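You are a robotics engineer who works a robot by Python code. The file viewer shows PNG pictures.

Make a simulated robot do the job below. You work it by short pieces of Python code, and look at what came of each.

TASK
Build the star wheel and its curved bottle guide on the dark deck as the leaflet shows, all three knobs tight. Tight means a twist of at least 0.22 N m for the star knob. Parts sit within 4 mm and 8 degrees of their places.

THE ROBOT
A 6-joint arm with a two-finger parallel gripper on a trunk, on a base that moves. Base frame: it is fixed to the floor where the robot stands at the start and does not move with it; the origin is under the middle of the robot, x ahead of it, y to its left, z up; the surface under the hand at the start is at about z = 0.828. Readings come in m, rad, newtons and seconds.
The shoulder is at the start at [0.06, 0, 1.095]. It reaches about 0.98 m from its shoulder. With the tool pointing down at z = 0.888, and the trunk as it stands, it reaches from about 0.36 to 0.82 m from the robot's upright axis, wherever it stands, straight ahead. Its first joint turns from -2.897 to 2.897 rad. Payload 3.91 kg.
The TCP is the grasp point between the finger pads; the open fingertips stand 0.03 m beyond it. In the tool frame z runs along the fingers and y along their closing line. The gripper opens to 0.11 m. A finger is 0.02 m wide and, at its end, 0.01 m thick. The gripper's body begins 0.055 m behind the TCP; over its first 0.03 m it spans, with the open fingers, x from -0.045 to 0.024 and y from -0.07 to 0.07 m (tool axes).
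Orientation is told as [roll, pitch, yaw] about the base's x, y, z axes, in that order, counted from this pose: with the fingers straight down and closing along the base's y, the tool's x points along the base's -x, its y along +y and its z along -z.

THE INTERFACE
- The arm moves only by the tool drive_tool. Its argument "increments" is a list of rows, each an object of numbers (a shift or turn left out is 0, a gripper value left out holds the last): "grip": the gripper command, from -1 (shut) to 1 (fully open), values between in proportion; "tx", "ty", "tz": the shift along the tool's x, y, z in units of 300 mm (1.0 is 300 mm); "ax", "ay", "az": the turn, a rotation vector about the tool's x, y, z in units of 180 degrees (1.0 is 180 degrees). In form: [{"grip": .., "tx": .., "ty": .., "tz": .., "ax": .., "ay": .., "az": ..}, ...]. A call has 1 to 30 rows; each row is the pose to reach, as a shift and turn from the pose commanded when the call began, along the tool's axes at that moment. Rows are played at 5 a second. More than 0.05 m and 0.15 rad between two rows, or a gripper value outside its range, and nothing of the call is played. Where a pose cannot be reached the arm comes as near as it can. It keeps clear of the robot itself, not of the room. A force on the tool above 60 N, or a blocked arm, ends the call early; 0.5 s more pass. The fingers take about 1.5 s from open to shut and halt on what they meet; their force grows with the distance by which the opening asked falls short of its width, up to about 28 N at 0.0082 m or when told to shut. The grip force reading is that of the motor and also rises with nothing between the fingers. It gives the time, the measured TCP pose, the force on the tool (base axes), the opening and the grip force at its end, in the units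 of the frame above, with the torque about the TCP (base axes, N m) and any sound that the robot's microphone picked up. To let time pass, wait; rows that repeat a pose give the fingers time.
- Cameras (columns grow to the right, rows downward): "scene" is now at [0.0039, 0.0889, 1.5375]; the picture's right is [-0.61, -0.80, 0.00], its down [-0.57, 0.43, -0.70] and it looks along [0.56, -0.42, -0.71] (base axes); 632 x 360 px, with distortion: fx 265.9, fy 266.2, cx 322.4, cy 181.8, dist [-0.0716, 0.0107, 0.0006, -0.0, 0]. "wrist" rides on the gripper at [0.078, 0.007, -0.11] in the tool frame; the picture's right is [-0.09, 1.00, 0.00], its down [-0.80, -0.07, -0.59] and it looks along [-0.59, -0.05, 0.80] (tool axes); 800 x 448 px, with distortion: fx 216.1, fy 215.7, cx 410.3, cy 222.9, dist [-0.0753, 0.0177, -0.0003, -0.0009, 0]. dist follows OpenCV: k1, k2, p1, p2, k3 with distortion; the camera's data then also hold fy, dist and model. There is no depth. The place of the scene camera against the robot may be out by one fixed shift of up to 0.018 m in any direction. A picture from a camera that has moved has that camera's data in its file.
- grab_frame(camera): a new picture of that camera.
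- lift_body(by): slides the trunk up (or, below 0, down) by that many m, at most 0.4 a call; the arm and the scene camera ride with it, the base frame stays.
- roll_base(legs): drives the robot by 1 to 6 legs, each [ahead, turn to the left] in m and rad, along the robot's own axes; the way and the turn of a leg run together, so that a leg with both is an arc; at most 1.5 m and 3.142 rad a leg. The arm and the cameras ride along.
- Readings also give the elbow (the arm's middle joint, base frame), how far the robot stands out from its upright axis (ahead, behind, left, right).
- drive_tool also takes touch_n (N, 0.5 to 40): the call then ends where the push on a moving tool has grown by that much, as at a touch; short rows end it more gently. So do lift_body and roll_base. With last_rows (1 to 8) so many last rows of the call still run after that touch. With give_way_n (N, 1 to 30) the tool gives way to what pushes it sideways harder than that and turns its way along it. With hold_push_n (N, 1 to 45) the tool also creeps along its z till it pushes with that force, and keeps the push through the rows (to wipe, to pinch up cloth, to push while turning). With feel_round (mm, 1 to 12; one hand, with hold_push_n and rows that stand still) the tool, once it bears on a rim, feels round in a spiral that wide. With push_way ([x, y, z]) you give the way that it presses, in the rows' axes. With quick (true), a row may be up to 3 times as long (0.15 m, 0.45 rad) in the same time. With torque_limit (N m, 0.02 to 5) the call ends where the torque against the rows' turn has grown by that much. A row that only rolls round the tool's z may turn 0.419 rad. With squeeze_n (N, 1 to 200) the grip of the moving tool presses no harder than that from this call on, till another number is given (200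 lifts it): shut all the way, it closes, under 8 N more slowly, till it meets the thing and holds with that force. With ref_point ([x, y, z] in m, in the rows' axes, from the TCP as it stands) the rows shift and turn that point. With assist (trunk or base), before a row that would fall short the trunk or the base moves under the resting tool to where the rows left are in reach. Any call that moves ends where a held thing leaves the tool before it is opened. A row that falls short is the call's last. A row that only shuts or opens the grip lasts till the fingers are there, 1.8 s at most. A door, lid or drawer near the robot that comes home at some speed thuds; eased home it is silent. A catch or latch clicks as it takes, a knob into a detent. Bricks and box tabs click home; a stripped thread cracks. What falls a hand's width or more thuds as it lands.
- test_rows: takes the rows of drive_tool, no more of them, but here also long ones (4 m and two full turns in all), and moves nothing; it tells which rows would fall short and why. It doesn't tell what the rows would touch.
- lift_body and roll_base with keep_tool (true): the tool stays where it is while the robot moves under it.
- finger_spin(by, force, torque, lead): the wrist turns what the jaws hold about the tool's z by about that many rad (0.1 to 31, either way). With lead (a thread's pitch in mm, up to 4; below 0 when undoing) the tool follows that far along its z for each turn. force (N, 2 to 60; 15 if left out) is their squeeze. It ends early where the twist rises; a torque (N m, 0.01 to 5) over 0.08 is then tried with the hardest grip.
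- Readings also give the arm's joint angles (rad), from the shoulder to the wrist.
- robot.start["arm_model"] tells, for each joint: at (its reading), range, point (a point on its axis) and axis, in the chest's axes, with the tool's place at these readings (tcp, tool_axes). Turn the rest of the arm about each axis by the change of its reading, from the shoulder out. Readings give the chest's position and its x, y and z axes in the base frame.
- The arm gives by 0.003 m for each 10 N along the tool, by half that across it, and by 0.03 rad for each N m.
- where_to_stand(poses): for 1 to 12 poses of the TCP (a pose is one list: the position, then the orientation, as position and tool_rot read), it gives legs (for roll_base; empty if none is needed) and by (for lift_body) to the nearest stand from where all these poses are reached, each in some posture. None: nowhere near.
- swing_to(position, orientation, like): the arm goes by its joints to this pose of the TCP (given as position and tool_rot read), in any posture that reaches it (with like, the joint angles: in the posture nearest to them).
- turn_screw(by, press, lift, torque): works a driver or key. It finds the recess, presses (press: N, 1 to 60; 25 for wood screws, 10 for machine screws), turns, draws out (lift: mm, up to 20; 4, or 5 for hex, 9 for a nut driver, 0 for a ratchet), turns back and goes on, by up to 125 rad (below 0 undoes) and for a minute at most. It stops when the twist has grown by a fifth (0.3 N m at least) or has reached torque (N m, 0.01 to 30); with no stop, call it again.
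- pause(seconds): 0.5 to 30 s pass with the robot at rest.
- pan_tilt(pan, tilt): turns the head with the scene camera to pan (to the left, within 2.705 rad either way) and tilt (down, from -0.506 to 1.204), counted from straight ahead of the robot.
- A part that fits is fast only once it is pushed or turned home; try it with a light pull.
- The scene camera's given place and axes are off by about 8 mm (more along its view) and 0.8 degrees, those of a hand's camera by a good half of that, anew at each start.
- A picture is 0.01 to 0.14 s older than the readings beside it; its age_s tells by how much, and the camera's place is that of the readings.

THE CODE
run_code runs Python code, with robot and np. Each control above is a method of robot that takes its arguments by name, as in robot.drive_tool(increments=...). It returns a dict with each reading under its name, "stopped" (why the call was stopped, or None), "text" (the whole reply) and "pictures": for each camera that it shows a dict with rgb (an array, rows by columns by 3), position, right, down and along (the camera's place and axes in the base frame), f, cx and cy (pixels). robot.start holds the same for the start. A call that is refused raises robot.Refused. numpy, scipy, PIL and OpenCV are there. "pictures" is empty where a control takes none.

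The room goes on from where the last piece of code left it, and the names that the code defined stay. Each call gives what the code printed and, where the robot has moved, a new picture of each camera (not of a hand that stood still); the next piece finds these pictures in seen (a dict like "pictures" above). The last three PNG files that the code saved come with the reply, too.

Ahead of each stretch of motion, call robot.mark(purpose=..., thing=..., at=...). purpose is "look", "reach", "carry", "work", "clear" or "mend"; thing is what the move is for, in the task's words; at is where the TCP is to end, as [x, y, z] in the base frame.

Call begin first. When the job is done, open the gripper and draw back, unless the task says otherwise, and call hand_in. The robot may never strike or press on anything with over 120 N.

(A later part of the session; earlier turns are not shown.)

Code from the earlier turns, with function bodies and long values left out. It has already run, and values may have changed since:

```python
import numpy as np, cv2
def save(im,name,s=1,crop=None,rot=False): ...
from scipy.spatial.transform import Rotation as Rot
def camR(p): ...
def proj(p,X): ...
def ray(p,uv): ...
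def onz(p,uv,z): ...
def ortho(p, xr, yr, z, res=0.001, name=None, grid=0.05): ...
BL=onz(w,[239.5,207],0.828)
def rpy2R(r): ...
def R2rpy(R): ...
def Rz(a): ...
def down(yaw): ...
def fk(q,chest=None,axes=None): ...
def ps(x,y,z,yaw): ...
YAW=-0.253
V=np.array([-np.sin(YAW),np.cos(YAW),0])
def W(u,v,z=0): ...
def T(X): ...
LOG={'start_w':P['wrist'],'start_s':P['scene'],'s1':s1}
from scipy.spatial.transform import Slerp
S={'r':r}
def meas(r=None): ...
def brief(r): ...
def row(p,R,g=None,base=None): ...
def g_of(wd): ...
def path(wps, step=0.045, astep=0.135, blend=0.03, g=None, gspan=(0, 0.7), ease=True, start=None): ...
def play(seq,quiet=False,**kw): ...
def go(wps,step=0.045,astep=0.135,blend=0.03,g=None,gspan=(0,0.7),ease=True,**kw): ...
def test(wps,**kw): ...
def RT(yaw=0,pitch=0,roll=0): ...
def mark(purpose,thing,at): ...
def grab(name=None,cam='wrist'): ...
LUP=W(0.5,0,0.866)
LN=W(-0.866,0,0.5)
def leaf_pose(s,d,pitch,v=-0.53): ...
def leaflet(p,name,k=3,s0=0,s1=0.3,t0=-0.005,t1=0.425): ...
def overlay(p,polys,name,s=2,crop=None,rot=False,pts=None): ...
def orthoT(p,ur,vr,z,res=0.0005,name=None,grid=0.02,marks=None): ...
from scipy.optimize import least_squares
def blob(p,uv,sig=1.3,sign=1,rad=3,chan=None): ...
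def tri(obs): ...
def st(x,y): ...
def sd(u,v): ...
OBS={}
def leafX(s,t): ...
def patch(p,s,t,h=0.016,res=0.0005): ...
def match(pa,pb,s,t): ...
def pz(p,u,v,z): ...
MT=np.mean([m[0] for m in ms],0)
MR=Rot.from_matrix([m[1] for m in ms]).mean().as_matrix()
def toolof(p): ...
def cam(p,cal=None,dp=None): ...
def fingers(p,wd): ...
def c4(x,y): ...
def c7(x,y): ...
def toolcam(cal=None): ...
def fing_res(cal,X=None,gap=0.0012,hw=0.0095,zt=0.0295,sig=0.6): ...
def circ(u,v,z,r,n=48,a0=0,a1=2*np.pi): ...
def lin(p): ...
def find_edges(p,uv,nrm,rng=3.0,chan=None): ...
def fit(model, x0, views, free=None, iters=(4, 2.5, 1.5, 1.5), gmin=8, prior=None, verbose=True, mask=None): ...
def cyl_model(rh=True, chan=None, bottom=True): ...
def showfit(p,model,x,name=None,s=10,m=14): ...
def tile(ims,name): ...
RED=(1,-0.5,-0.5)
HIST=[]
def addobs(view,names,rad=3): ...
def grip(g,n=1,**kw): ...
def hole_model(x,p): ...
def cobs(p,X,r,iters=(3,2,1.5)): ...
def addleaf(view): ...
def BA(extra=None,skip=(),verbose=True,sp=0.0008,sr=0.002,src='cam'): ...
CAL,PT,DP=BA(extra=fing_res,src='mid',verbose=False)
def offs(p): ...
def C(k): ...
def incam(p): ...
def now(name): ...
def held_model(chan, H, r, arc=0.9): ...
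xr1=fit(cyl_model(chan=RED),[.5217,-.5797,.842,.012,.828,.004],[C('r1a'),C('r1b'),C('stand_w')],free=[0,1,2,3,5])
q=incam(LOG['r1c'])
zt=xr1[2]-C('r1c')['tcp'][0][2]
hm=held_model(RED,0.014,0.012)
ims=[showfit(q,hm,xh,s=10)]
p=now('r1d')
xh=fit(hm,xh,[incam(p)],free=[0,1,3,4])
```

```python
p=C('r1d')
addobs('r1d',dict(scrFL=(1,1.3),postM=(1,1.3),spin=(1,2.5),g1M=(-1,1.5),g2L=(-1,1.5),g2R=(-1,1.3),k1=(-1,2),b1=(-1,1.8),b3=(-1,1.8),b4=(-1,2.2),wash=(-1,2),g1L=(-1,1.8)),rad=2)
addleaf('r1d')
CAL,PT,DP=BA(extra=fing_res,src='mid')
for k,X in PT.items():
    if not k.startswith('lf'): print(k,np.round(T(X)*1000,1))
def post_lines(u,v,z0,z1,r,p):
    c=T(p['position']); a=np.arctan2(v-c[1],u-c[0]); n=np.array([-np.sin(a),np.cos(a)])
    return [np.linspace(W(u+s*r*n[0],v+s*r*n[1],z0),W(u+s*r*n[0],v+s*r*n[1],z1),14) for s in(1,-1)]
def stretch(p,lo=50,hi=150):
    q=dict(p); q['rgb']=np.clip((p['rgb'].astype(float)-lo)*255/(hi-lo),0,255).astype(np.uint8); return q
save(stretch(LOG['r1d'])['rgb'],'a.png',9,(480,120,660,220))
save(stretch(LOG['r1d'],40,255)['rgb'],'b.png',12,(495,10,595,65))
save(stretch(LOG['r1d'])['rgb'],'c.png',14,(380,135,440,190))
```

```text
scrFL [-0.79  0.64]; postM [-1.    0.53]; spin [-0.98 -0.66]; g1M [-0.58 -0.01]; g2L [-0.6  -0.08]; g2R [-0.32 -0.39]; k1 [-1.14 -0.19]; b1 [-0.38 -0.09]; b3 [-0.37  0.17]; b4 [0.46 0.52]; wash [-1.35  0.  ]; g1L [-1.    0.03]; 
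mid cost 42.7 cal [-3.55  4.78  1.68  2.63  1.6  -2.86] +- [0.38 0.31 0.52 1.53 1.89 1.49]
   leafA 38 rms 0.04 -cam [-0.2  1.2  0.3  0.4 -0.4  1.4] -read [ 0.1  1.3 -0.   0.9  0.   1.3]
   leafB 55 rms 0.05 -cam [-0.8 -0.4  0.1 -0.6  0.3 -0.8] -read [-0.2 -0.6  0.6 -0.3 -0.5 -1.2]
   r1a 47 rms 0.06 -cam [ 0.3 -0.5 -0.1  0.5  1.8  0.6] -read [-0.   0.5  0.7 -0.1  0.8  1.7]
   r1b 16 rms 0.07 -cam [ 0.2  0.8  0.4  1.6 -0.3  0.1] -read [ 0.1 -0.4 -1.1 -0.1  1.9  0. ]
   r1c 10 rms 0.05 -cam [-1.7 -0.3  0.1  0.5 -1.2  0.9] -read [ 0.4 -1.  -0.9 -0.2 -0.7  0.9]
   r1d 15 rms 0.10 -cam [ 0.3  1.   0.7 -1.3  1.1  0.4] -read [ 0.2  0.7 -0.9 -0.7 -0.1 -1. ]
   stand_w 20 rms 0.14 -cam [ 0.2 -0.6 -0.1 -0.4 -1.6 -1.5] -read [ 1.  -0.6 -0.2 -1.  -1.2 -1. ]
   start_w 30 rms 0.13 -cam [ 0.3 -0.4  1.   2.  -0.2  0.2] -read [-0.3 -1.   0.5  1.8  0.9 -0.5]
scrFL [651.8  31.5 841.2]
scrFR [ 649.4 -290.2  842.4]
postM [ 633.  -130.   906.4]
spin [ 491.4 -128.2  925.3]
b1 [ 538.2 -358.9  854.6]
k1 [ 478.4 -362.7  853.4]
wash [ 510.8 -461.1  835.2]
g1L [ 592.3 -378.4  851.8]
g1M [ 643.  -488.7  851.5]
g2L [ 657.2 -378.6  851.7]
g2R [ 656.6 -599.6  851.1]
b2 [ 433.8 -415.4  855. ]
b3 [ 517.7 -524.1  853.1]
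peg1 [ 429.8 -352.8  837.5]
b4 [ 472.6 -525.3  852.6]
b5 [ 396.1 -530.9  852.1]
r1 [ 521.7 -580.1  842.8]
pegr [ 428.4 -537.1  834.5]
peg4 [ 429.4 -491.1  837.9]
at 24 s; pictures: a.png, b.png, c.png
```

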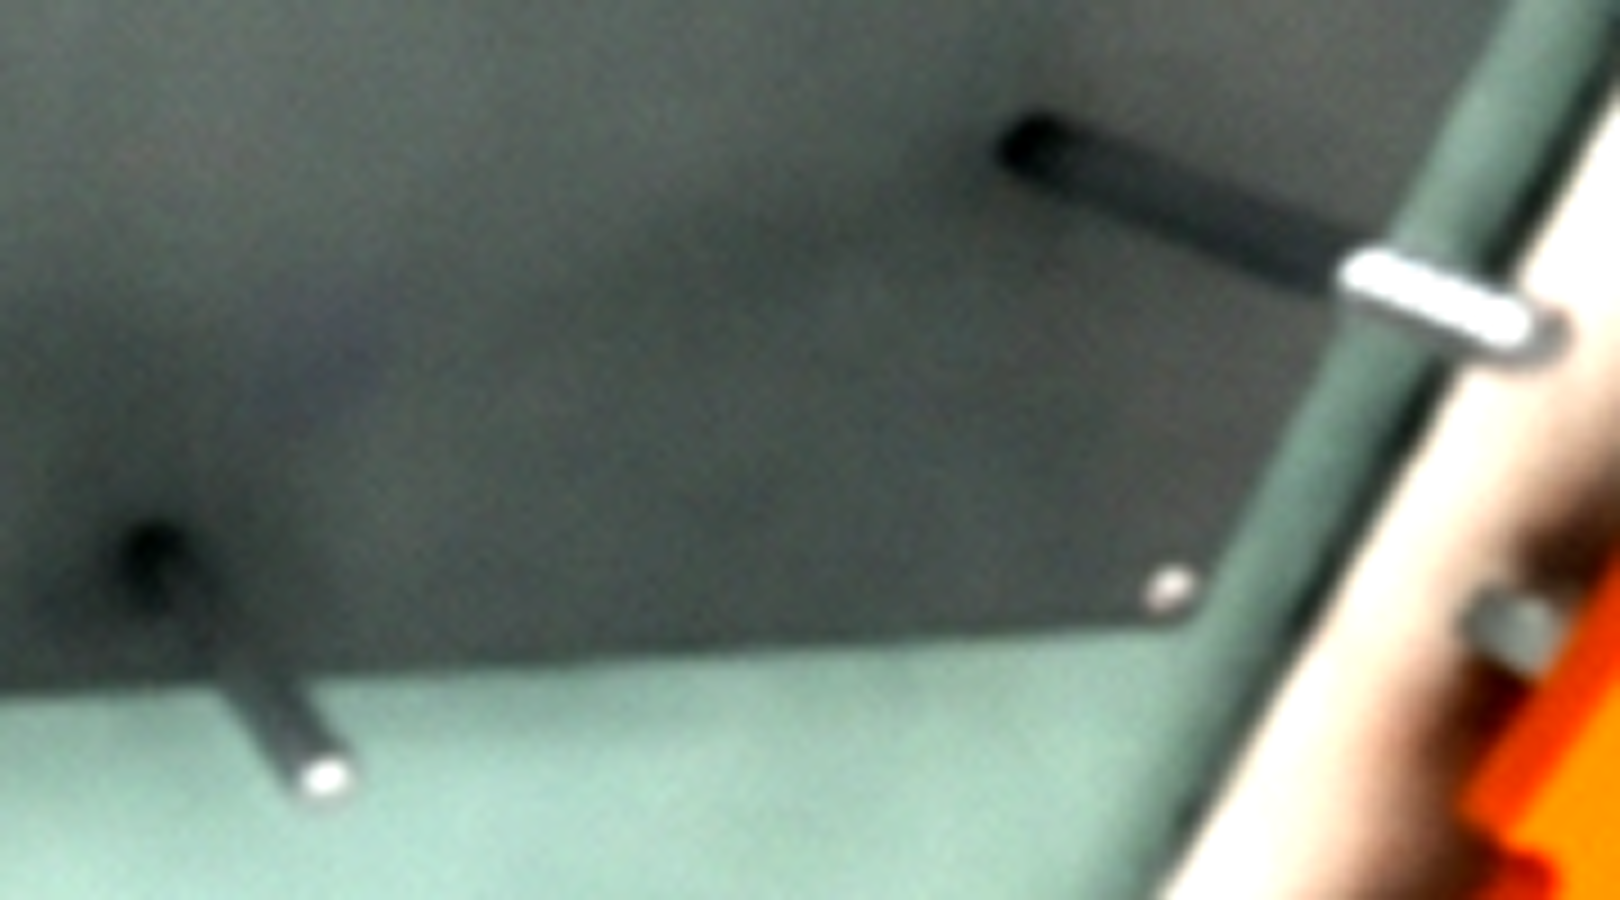

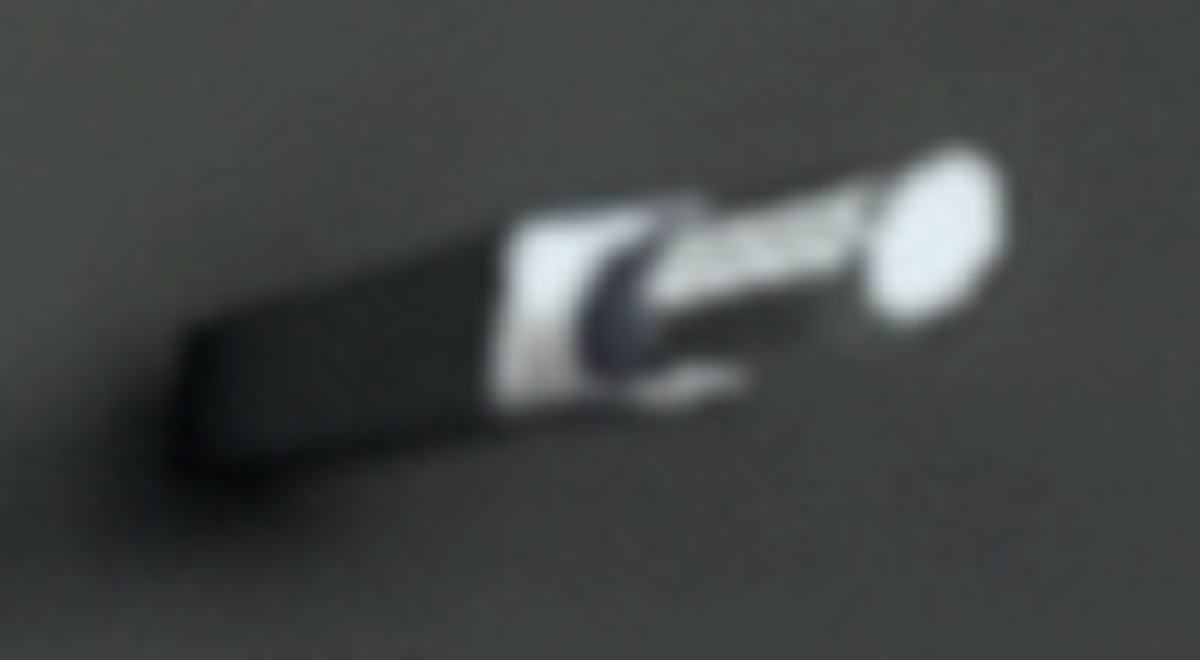

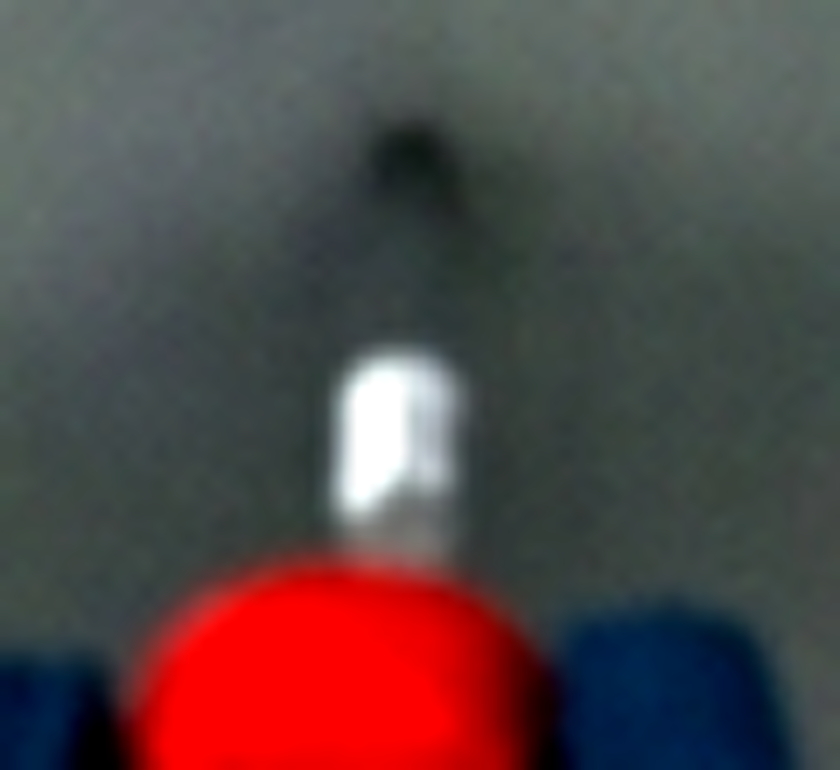

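```python
def post_model(z0,z1):
    def m(x,p): return [(l,None) for l in post_lines(x[0],x[1],z0,z1,x[2],p)]
    return m
vs=[C('start_w'),C('stand_w'),C('r1d')]
XL=fit(post_model(0.85,0.915),[.5834,-.0203,.0035],vs,gmin=3,iters=(2,1.5,1.5))
XR=fit(post_model(0.85,0.915),[.5817,-.2379,.0035],vs,gmin=3,iters=(2,1.5,1.5))
XM=fit(post_model(0.85,0.903),[.633,-.130,.0035],vs,gmin=3,iters=(2,1.5,1.5))
def postviz(p,x,zt,s=9):
    pls=post_lines(x[0],x[1],0.840,zt,x[2],p)+[circ(x[0],x[1],zt,x[2],20),circ(x[0],x[1],0.840,x[2],20)]
    uv=np.concatenate([proj(p,l) for l in pls]); m=8
    return overlay(stretch(p,50,200),pls,None,s,(int(uv[:,0].min()-m),max(int(uv[:,1].min()-m),0),int(uv[:,0].max()+m),int(uv[:,1].max()+m)))
tile([postviz(p,XL,0.922) for p in vs],'a.png');tile([postviz(p,XR,0.922,12) for p in vs],'b.png');tile([postviz(p,XM,0.906,12) for p in vs],'c.png')
```

```text
fit [584.45 -18.28   4.09] n 63 med|e| 0.31
   fit [ 583.34 -239.42    3.67] n 64 med|e| 0.32
   fit [ 635.13 -128.83    4.02] n 53 med|e| 0.35
at 24 s; pictures: a.png, b.png, c.png
```

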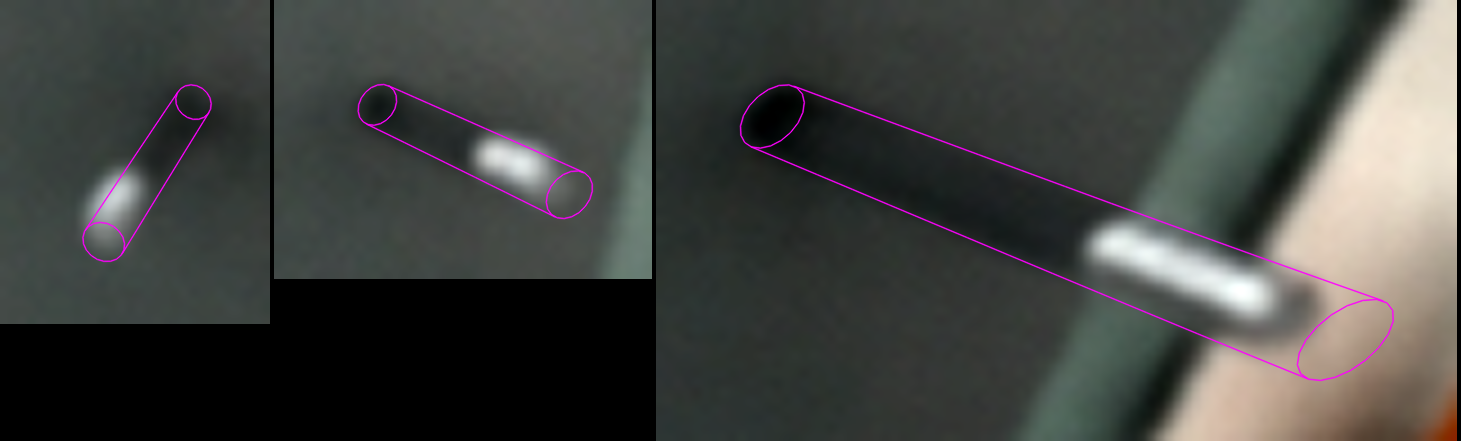

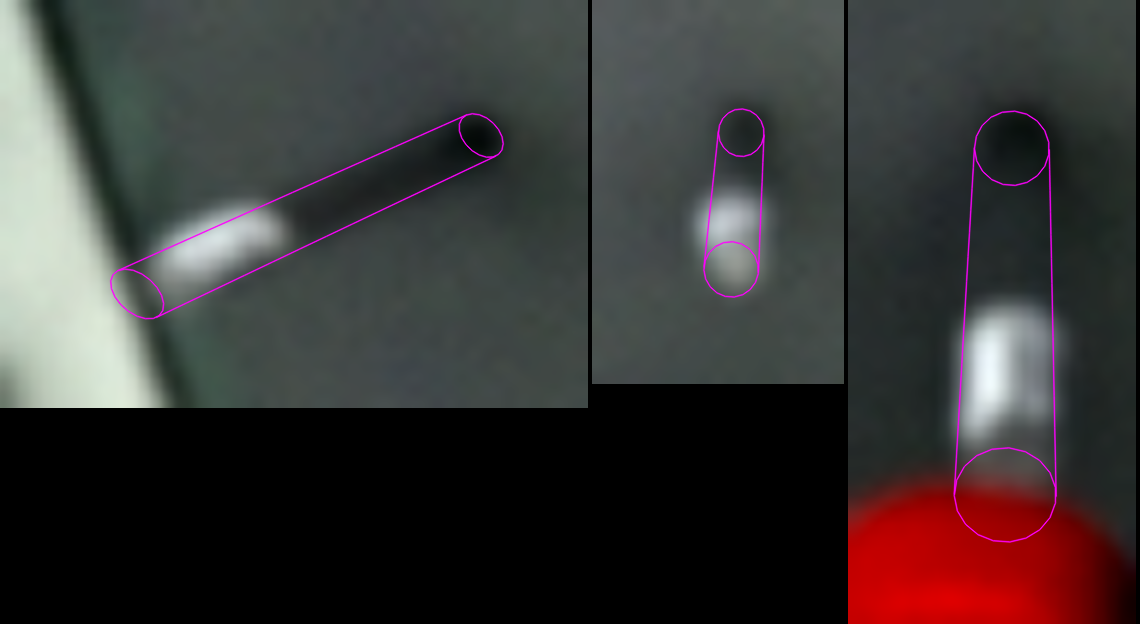

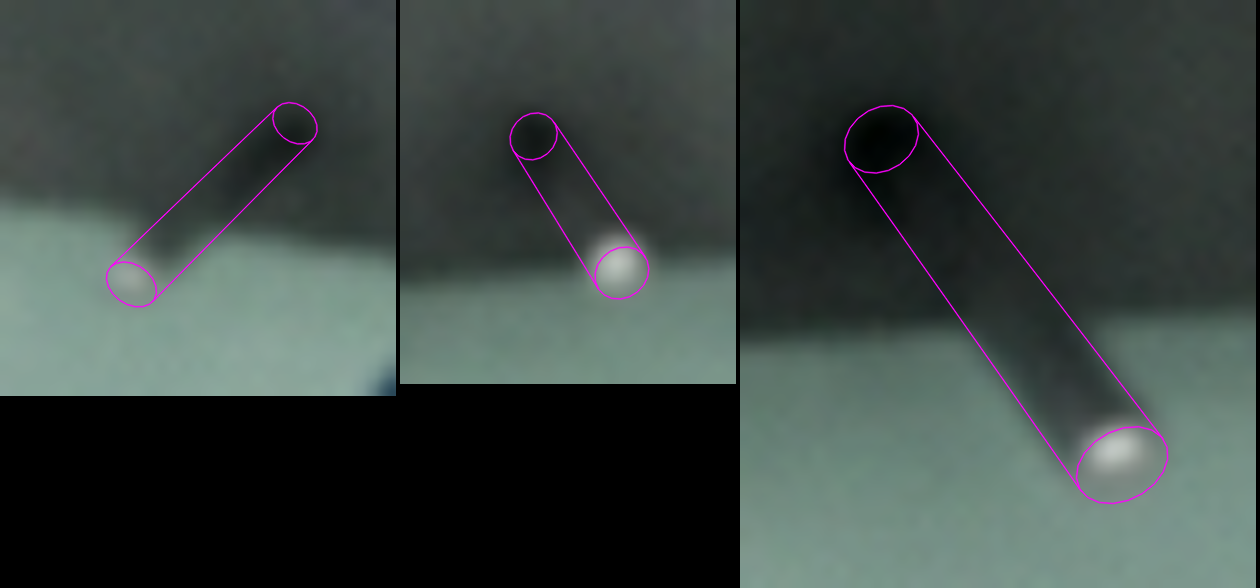

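```python
def rebase(q,kp=1.0,kr=0.6):
    tp,R=q['tcp']; c,Rc=S['cmd']
    S['cmd']=(c+kp*(tp-c),Rot.from_rotvec(kr*Rot.from_matrix(R@Rc.T).as_rotvec()).as_matrix()@Rc)
POST={'R':np.array([.5833,-.2392]),'M':np.array([.6351,-.1288]),'L':np.array([.5844,-.0183])}; SP=np.array([.4913,-.1283])
q=C('r1d'); print(T(q['tcp'][0]),R2rpy(Rz(-YAW)@q['tcp'][1]))
rebase(q)
r=go([(W(POST['R'][0]-0.0002,POST['R'][1]+0.0003,0.957),RT(0))],step=0.015)
p=now('r1e')
LM={'scrFL':(1,1.3),'spin':(1,3),'g1M':(-1,1.5),'g2L':(-1,1.5),'g2R':(-1,1.3),'k1':(-1,2),'b1':(-1,1.8),'b3':(-1,1.8),'wash':(-1,2),'g1L':(-1,1.8),'postM':(1,1.3)}
def locate(name,lm,sp=0.0005,sr=0.0012,rad=2,verbose=True):
    p=LOG[name]; d0=0.5*offs(p); q=cam(p,None,d0); ob=[]
    for k,(sg,sig) in lm.items():
        uv=proj(q,PT[k][None])[0]
        if not(8<uv[0]<792 and 8<uv[1]<440): continue
        ob.append((k,blob(q,uv,sign=sg,sig=sig,rad=rad)))
    X=np.array([PT[k] for k,_ in ob]); uv=np.array([o for _,o in ob])
    so=least_squares(lambda d:np.r_[(d-d0)[:3]/sp,(d-d0)[3:]/sr,((proj(cam(p,None,d),X)-uv)/0.3).ravel()],d0,loss='soft_l1',x_scale=0.001)
    DP[name]=so.x; q=C(name)
    if verbose: print('   located',np.round(T(q['tcp'][0])*1000,1),'rpy',np.round(R2rpy(Rz(-YAW)@q['tcp'][1])*1000,1),'res',{k:round(float(np.linalg.norm(e)),1) for (k,_),e in zip(ob,proj(q,X)-uv)})
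    return q
q=locate('r1e',LM)
def part_at(q,h): tp,R=q['tcp']; return T(tp+R@RT(0).T@W(*h))
print('spacer bottom',np.round(part_at(q,(0.0002,-0.0003,-0.034))*1000,1),POST['R'])
tile([postviz(q,[*POST['R'],0.004],0.918,14),postviz(q,[*POST['M'],0.004],0.906,10),postviz(q,[*POST['L'],0.004],0.918,7)],'a.png')
```

```text
[ 0.58051452 -0.24126619  0.98642514] [ 4.36747312e-03 -3.29525366e-03  4.84104495e-05]
t=25.1 uvz [ 0.5841 -0.2393  0.9564] rpy(table) [ 0.005 -0.003  0.001] F [ 0.4 -0.5  0. ] M [ 0.   -0.01  0.04] w 0.0215 gf 27.8 q [0.106, 0.452, 0.0, 2.058, 0.009, 0.628, -0.126] chest z 1.0952 stopped: None
   >> joints allow a turn about the tool's z of: [3.142, -2.793]
   meas-cmd mm [ 1.  -0.4 -0.6] mrad [ 5. -3.  1.]
   mid uvz [ 583.8 -238.9  956. ] rpy [ 4.9 -2.8 -0.4]  minus cmd [ 0.7  0.  -1. ] [ 4.9 -2.8 -0.4]
   located [ 583.6 -238.7  956.2] rpy [ 6.1 -4.5  0.3] res {'scrFL': 0.6, 'spin': 0.0, 'g1M': 0.4, 'g2L': 0.2, 'g2R': 0.4, 'k1': 2.0, 'b1': 0.6, 'b3': 0.3, 'wash': 0.2, 'g1L': 0.3, 'postM': 0.2}
spacer bottom [ 584.  -238.8  922.2] [ 0.5833 -0.2392]
at 25 s; pictures: scene, wrist, a.png
```

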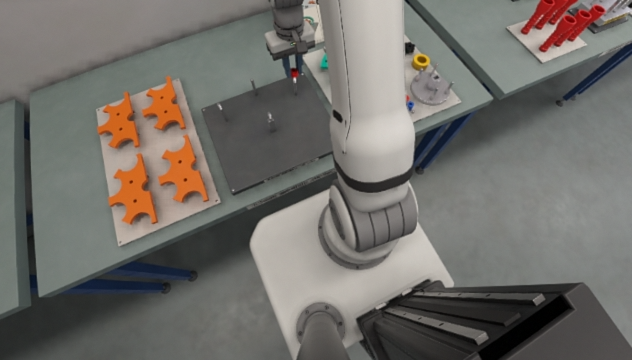

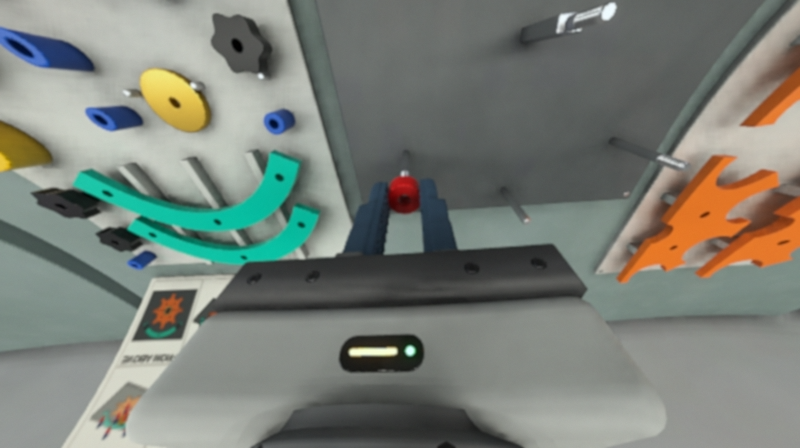

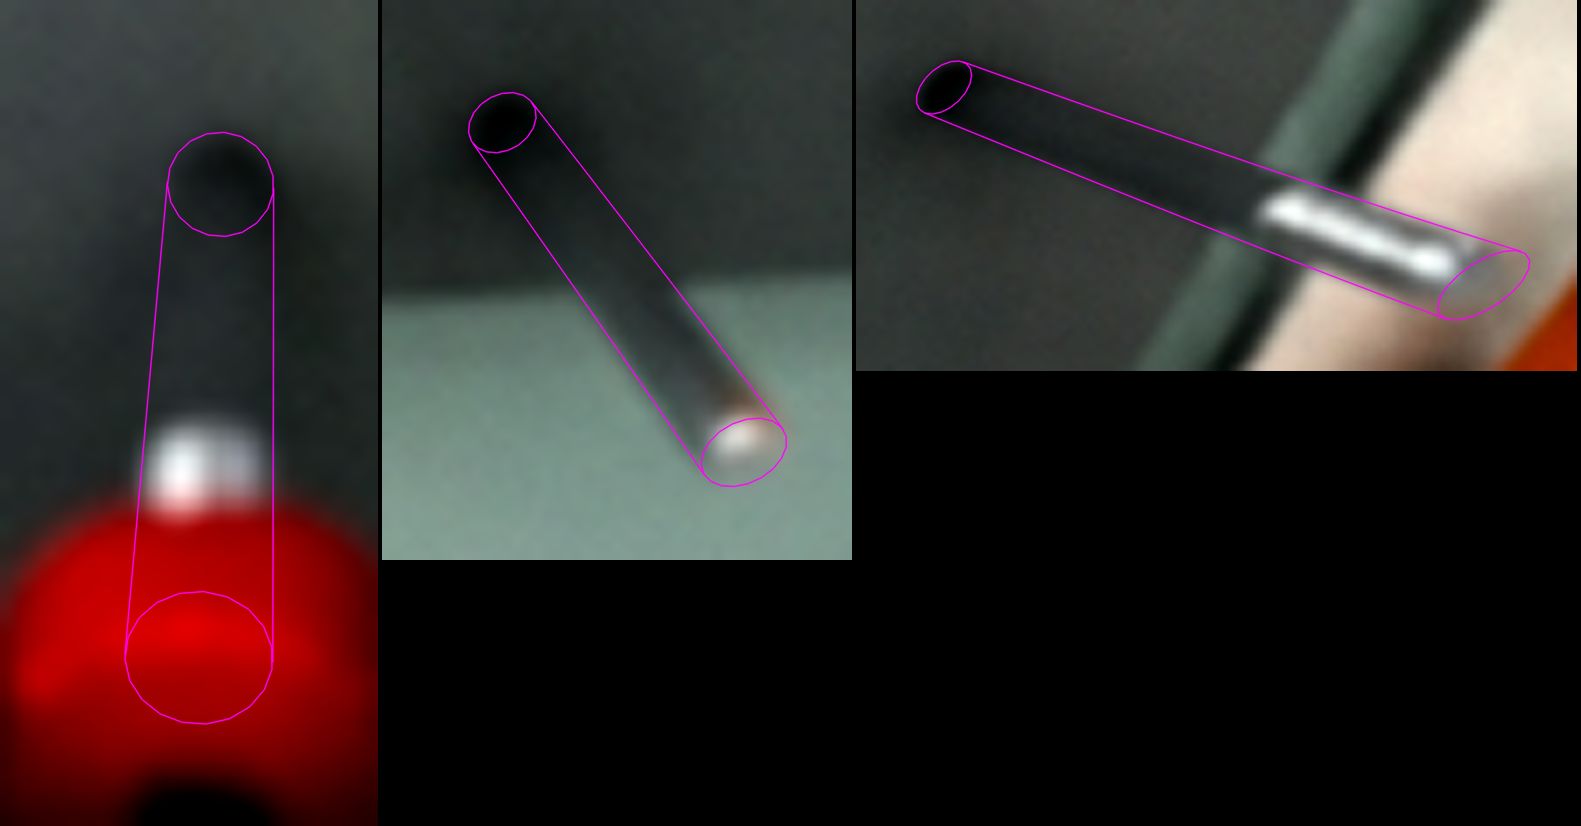

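```python
c,Rc=S['cmd']
r=go([(c+W(-0.0006,-0.0004,-0.002),Rc),(c+W(-0.0006,-0.0004,-0.022),Rc)],step=0.005,blend=0,ease=False,touch_n=5)
p=now('r1f')
save(p['rgb'],'a.png',8,(350,140,460,240))
```

```text
t=26.6 uvz [ 0.5824 -0.2382  0.9355] rpy(table) [ 0.005 -0.005  0.001] F [1.4 1.2 0.7] M [ 0.04 -0.02  0.  ] w 0.0215 gf 27.8 q [0.11, 0.492, 0.0, 2.07, 0.01, 0.574, -0.131] chest z 1.0951 stopped: None
   >> joints allow a turn about the tool's z of: [3.142, -2.793]
   meas-cmd mm [-0.1  1.1  0.5] mrad [ 5. -5.  1.]
   mid uvz [ 582.1 -238.6  934.8] rpy [ 5.  -4.2  0.5]  minus cmd [-0.4  0.7 -0.2] [ 5.  -4.2  0.5]
at 27 s; pictures: scene, wrist, a.png
```

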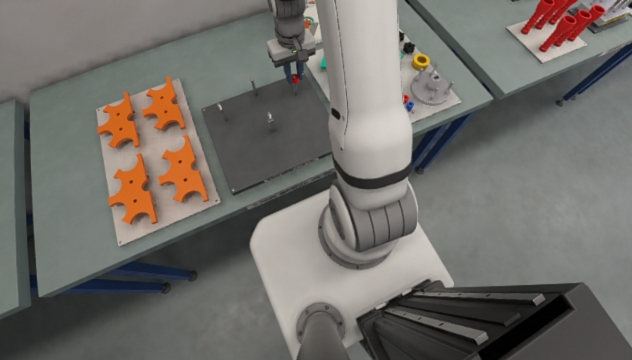

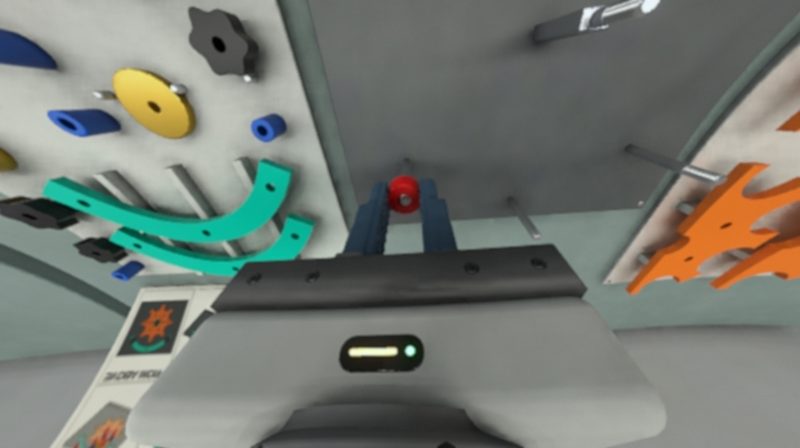

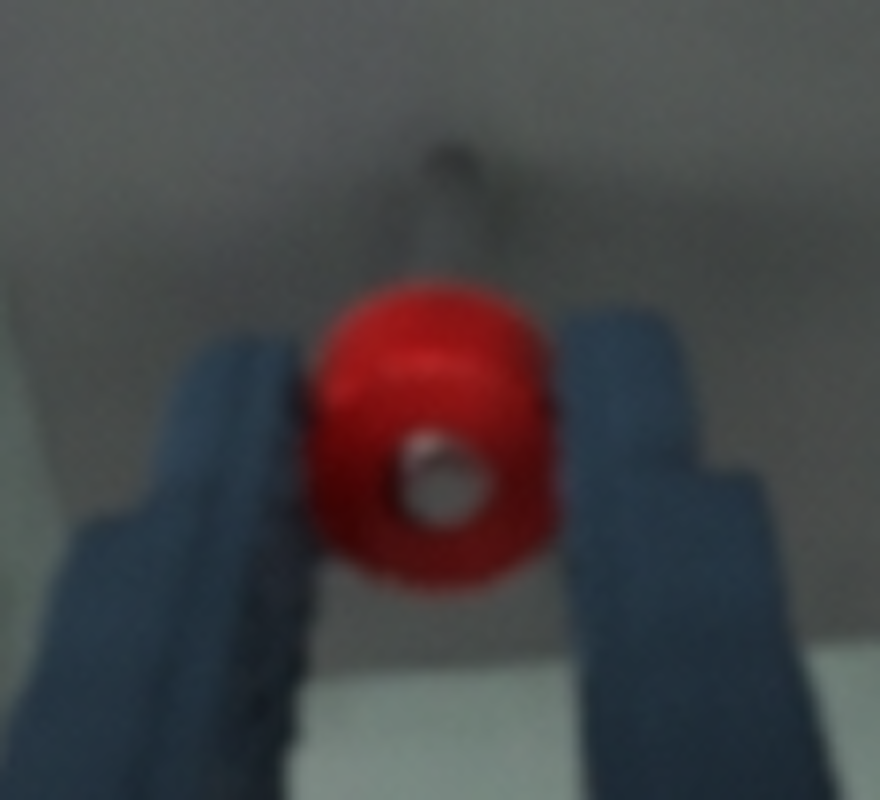

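```python
c,Rc=S['cmd']; t=T(c)
tgt=np.array([t[0]+0.0005,t[1]+0.0005])
r=go([(W(*tgt,0.881),Rc)],step=0.016)
r=go([(W(*tgt,0.869),Rc)],step=0.003,ease=False,touch_n=4)
p=now('r1g')
```

```text
t=28.0 uvz [ 0.5833 -0.2389  0.8811] rpy(table) [ 0.005 -0.003  0.001] F [0.4 0.5 1.1] M [0. 0. 0.] w 0.0215 gf 28.5 q [0.106, 0.607, 0.0, 2.075, 0.01, 0.456, -0.129] chest z 1.0951 stopped: None
   >> joints allow a turn about the tool's z of: [3.142, -2.793]
   meas-cmd mm [ 0.3 -0.1  0.1] mrad [ 5. -3.  1.]
t=29.5 uvz [ 0.583  -0.2376  0.8755] rpy(table) [ 0.005 -0.003  0.001] F [ 0.  -0.1  0.7] M [-0.02 -0.01  0.01] w 0.0215 gf 28.0 q [0.106, 0.623, 0.0, 2.073, 0.012, 0.442, -0.129] chest z 1.0951 stopped: stopped in row 5: the force on the tool changed by as much as was asked; the commanded pose now lies on the row's line, as far along as the tool got
   >> joints allow a turn about the tool's z of: [3.142, -2.793]
   >> stopped in row 5: the force on the tool changed by as much as was asked; the commanded pose now lies on the row's line, as far along as the tool got
   meas-cmd mm [0. 0. 0.] mrad [0. 0. 0.]
   mid uvz [ 582.9 -237.7  874.8] rpy [ 4.6 -3.6 -0.1]  minus cmd [-0.2 -0.  -0.7] [-0.4 -0.6 -1.1]
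at 29 s; pictures: scene, wrist
```

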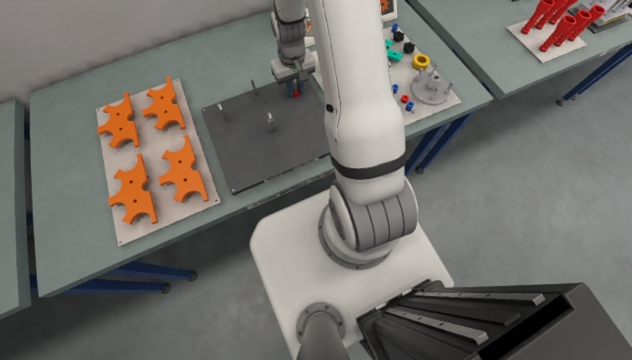

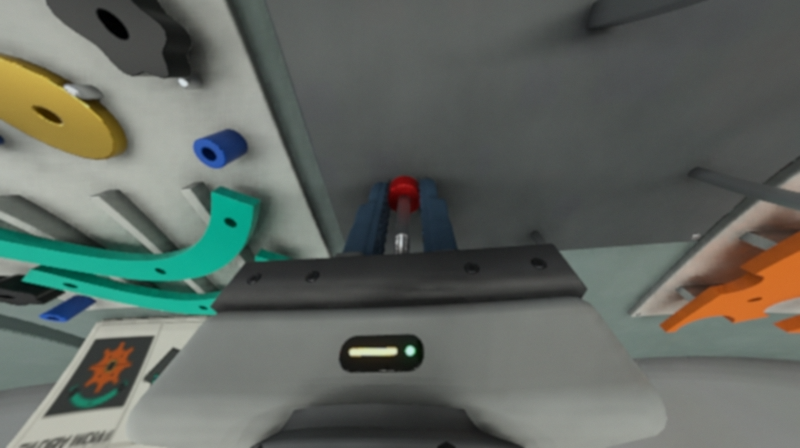

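```python
def play(seq,quiet=False,**kw):
    for i in range(0,len(seq),30):
        part=seq[i:i+30]; c0=S['cmd']
        r=robot.drive_tool(increments=[row(*q) for q in part],**kw); S['r']=r
        if r['stopped']:
            if "lies on the row's line" in r['stopped']:
                pm,Rm=meas(r); pts=[c0]+[(np.array(q[0],float),q[1]) for q in part]; best=None
                for a,b in zip(pts[:-1],pts[1:]):
                    sl=Slerp([0,1],Rot.from_matrix([a[1],b[1]]))
                    for f in np.linspace(0,1,21):
                        pp=a[0]+f*(b[0]-a[0]); RR=sl(f).as_matrix(); d=np.linalg.norm(pp-pm)**2+(0.05*Rot.from_matrix(RR@Rm.T).magnitude())**2
                        if best is None or d<best[0]: best=(d,pp,RR)
                S['cmd']=best[1:]
            else: S['cmd']=meas(r)
            break
        S['cmd']=(np.array(part[-1][0],float),part[-1][1])
    if not quiet:
        brief(r); p,R=meas(r)
        print('   meas-cmd mm',np.round(T(p-S['cmd'][0])*1000,1),'mrad',np.round(T(Rot.from_matrix(R@S['cmd'][1].T).as_rotvec())*1000,1))
    return r
def brief(r):
    p,R=meas(r); e=R2rpy(Rz(-YAW)@R)
    print('t=%.1f'%r['clock'],'uvz',np.round(T(p)*1000,1),'rpy',np.round(e,3),'F',np.round(T(r['ft_force']),1),'M',np.round(T(r['moment']),2),'w',r['width'],'gf',r['finger_force'],'q',r['joint angles'],'chest z',r['chest position'][2])
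    known=('clock','position','tool_rot','ft_force','moment','width','finger_force','joint angles','elbow','trunk travel','robot x','stands out','chest','head pan','joints allow')
    for l in r['text'].split('\n'):
        if not l.startswith(known): print('   >>',l)
S['cmd']=(W(*tgt,0.8753),Rc)
tc=toolcam()
for uv in [(340+645/8,140+315/8),(340+740/8,140+315/8),(340+780/8,140+472/8),(340+838/8,140+475/8),(340+925/8,140+850/8)]:
    d=ray(tc,np.array(uv)-0.44); X=tc['position']+d*(0.0095-tc['position'][0])/d[0]; print(np.round(X*1000,1))
q=C('r1a')
orthoT(C('r1b'),(0.35,0.50),(-0.71,-0.55),0.853,0.00025,'a.png',grid=0.01)
orthoT(C('r1c'),(0.35,0.50),(-0.71,-0.55),0.853,0.00025,'b.png',grid=0.01)
save(LOG['r1c']['rgb'],'c.png',4,(0,30,350,260))
```

```text
[ 9.5 12.  30.1]
[ 9.5 20.2 28.6]
[ 9.5 20.9  1.3]
[ 9.5 25.1  0.3]
[  9.5  24.8 -40.2]
at 29 s; pictures: a.png, b.png, c.png
```

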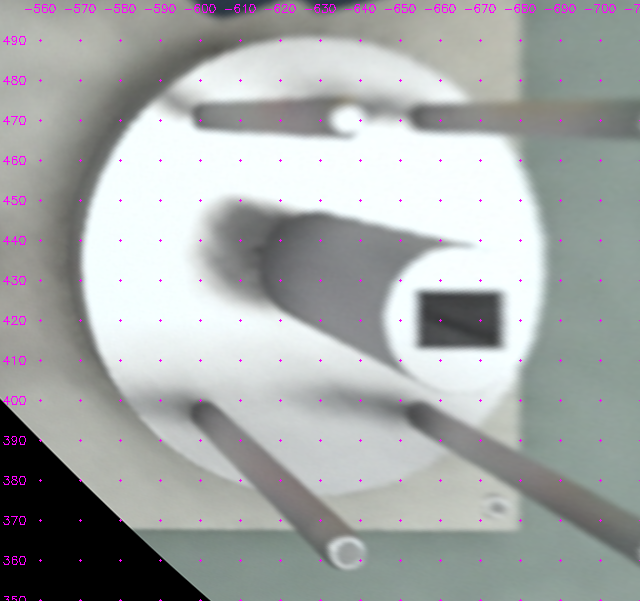

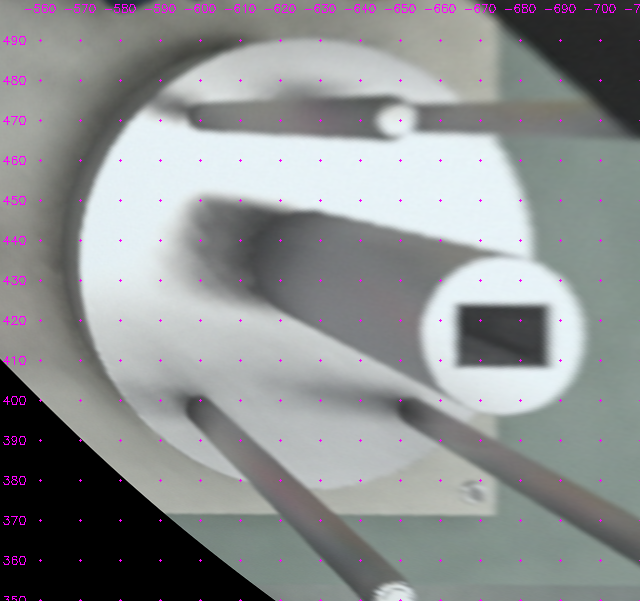

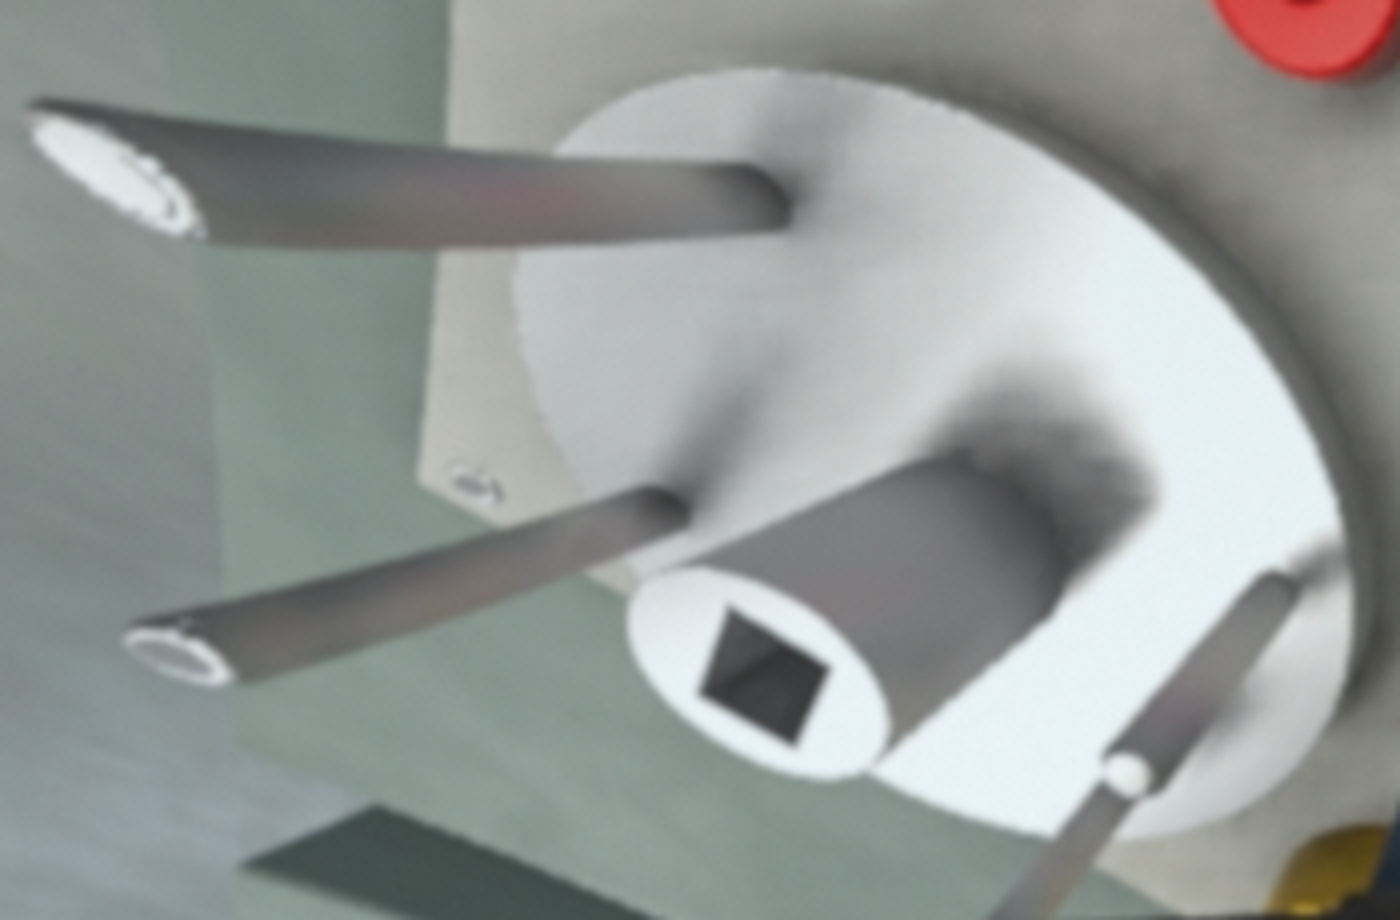

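```python
vs=[C('r1a'),C('r1b'),C('r1c')]
def via(p,u,v,z=0.853): return proj(p,W(u/1000,v/1000,z)[None])[0]
Xb,e=tri([(vs[1],via(vs[1],420.3,-665)),(vs[2],via(vs[2],416.3,-675.7)),(C('stand_w'),proj(LOG['stand_w'],W(.419,-.690,.835)[None])[0])]); print(T(Xb),e)
Xp,e=tri([(vs[1],via(vs[1],470.2,-636.7)),(vs[2],via(vs[2],470,-649)),(C('stand_w'),proj(LOG['stand_w'],W(.4635,-.667,.835)[None])[0])]); print(T(Xp),e)
def rect(u,v,z,a,hu,hv,n=8,m=0.75):
    c,s=np.cos(a),np.sin(a); f=lambda x,y:W(u+c*x-s*y,v+s*x+c*y,z)
    return [np.linspace(f(hu,-m*hv),f(hu,m*hv),n),np.linspace(f(m*hu,hv),f(-m*hu,hv),n),np.linspace(f(-hu,m*hv),f(-hu,-m*hv),n),np.linspace(f(-m*hu,-hv),f(m*hu,-hv),n)]
def hubtop(x,p): return [(circ(x[0],x[1],x[2],x[3],40),None)]+[(l,None) for l in rect(x[0],x[1],x[2],x[4],x[5],x[6])]
t=T(Xb); xt=fit(hubtop,[t[0],t[1],t[2],.015,0,.006,.0085],vs,gmin=15,iters=(2.5,2,1.5))
def disc(x,p): return [(circ(x[0],x[1],x[2],x[3],90),None)]
xd=fit(disc,[xt[0],xt[1],.842,.062],vs+[C('stand_w')],gmin=15,iters=(4,3,2,1.5))
def pins_model(x,p):
    # u,v,a,pu,pv,r
    out=[]; c,s=np.cos(x[2]),np.sin(x[2])
    for su in(1,-1):
        for sv in(1,-1):
            out+=[(l,None) for l in post_lines(x[0]+c*su*x[3]-s*sv*x[4],x[1]+s*su*x[3]+c*sv*x[4],0.85,0.895,x[5],p)]
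    return out
xp=fit(pins_model,[xt[0],xt[1],0,.0405,.0294,.004],vs,gmin=10,iters=(3,2,1.5))
p=vs[2]; tile([overlay(p,[l for l,_ in hubtop(xt,p)+disc(xd,p)+pins_model(xp,p)],None,4,(0,30,350,260))],'a.png')
```

```text
[ 0.43095596 -0.63548011  0.88420145] [array([ 0.07, -0.34]), array([ 0.37, -0.4 ]), array([-0.36,  0.08])]
[ 0.47066195 -0.60738981  0.89195825] [array([ 0.1, -0.1]), array([ 0.8 , -0.68]), array([-0.47, -0.03])]
   fit [ 430.85 -635.69  884.27   14.83   -4.52    5.62    8.29] n 169 med|e| 0.16
   fit [ 430.48 -636.37  841.02   62.01] n 301 med|e| 0.21
   fit [ 432.95 -630.18   -6.85   37.89   27.53    3.66] n 286 med|e| 0.17
at 29 s; pictures: a.png
```

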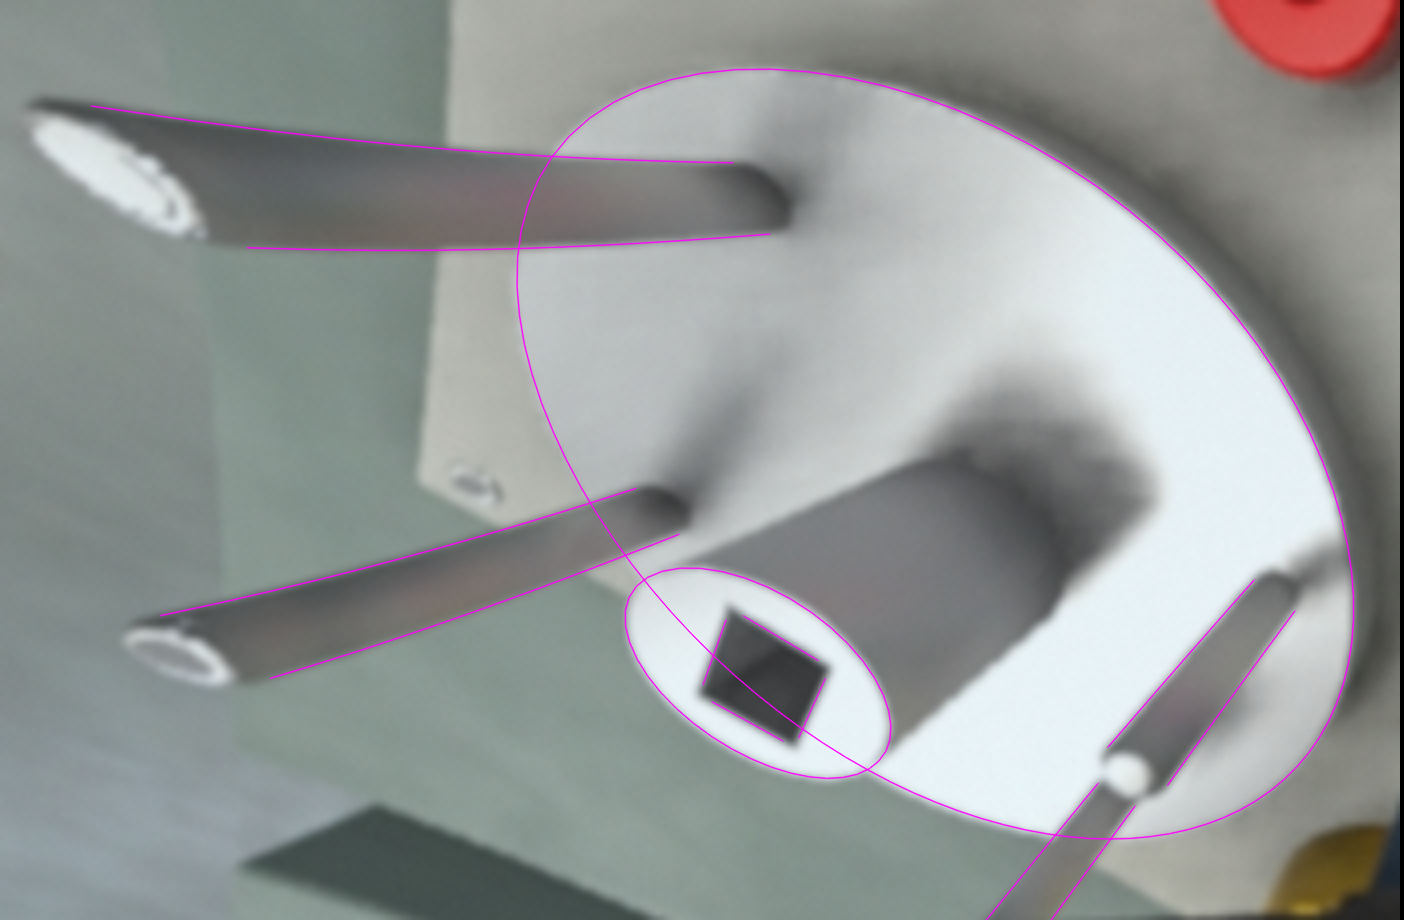

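```python
def path2(wps,blend=0.025,acc=0.45,vmax=0.225,w=0.66,start=None):
    # wps: (pos,R[,vmax of the leg[,grip from the start of the leg on]])
    pts=[start or S['cmd']]+[(np.asarray(q[0],float),q[1]) for q in wps]
    vm=[q[2] if len(q)>2 and q[2] else vmax for q in wps]; gs=[q[3] if len(q)>3 else None for q in wps]
    k=vmax/w
    L=[max(np.linalg.norm(b[0]-a[0]),k*Rot.from_matrix(a[1].T@b[1]).magnitude(),1e-5) for a,b in zip(pts[:-1],pts[1:])]
    c=np.r_[0,np.cumsum(L)]; N=max(int(c[-1]/0.0005),20); s=np.linspace(0,c[-1],N+1); ds=s[1]
    Pp=np.stack([np.interp(s,c,[q[0][i] for q in pts]) for i in range(3)],1)
    sl=Slerp(c,Rot.from_matrix([q[1] for q in pts]))
    if len(pts)>2 and blend>0:
        h=int(blend/ds); Q=Pp.copy()
        for i in range(N+1):
            hh=min(h,i,N-i); Q[i]=Pp[i-hh:i+hh+1].mean(0)
        Pp=Q
    seg=np.clip(np.searchsorted(c,s,side='left')-1,0,len(L)-1); v=np.array(vm)[seg].astype(float); v[0]=min(v[0],0.03); v[-1]=min(v[-1],0.01)
    for i in range(1,N+1): v[i]=min(v[i],np.sqrt(v[i-1]**2+2*acc*ds))
    for i in range(N-1,-1,-1): v[i]=min(v[i],np.sqrt(v[i+1]**2+2*acc*ds))
    t=np.r_[0,np.cumsum(2*ds/(v[1:]+v[:-1]))]; n=max(int(np.ceil(t[-1]/0.2)),1); out=[]; g=None
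    for ti in np.arange(1,n+1)*t[-1]/n:
        si=min(np.interp(ti,t,s),c[-1]); j=int(np.clip(np.searchsorted(c,si,side='left')-1,0,len(L)-1))
        for jj in range(j+1):
            if gs[jj] is not None: g=gs[jj]
        out.append((np.array([np.interp(si,s,Pp[:,i]) for i in range(3)]),sl(si).as_matrix(),g))
    return out
def fly(wps,blend=0.025,pre=None,**kw):
    seq=(pre or [])+path2(wps,blend); print('   rows',len(seq)); return play(seq,**kw)
def here(dz=0,du=0,dv=0): return S['cmd'][0]+W(du,dv,dz)
def upto(z): c=S['cmd'][0].copy(); c[2]=z; return c
R2=(0.4286,-0.5368); R3=None
x3=fit(cyl_model(chan=RED),[.4235,-.4635,.842,.0115,.828,.004],[C('stand_w')],free=[0,1,5]); R3=tuple(x3[:2])
mark('clear','red spacer',upto(0.975))
grip(g_of(0.038),quiet=True)
mark('reach','red spacer',W(*R2,0.862))
Rc=S['cmd'][1]
r=fly([(upto(0.98),Rc),(W(*R2,0.945),RT(-0.4)),(W(*R2,0.862),RT(-0.4),0.12)])
p=now('r2a')
xh=fit(hm,[0,0,0.842-p['tcp'][0][2],0.0042,0],[incam(p)],free=[0,1,4])
tile([showfit(incam(p),hm,xh,s=8,m=40)],'a.png')
```

```text
fit [ 424.15 -464.01  842.     11.5   828.      3.71] n 43 med|e| 0.13
   rows 16
t=33.6 uvz [ 428.9 -537.6  860.4] rpy [-0.001  0.004 -0.397] F [-0.   0.8  0. ] M [ 0.02 -0.05  0.02] w 0.0385 gf 0.1 q [0.85, 0.661, 0.0, 2.054, -0.007, 0.428, -0.459] chest z 1.0952
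   meas-cmd mm [ 0.3 -0.8 -1.6] mrad [0.6 4.1 3. ]
   mid uvz [ 429.  -537.4  860.3] rpy [  -1.4    3.5 -397.9]  minus cmd [ 0.4 -0.6 -1.7] [0.1 3.7 2.1]
   fit [  0.49  -0.05 -18.27   4.2   -0.43] n 62 med|e| 0.16
at 34 s; pictures: scene, wrist, a.png
```

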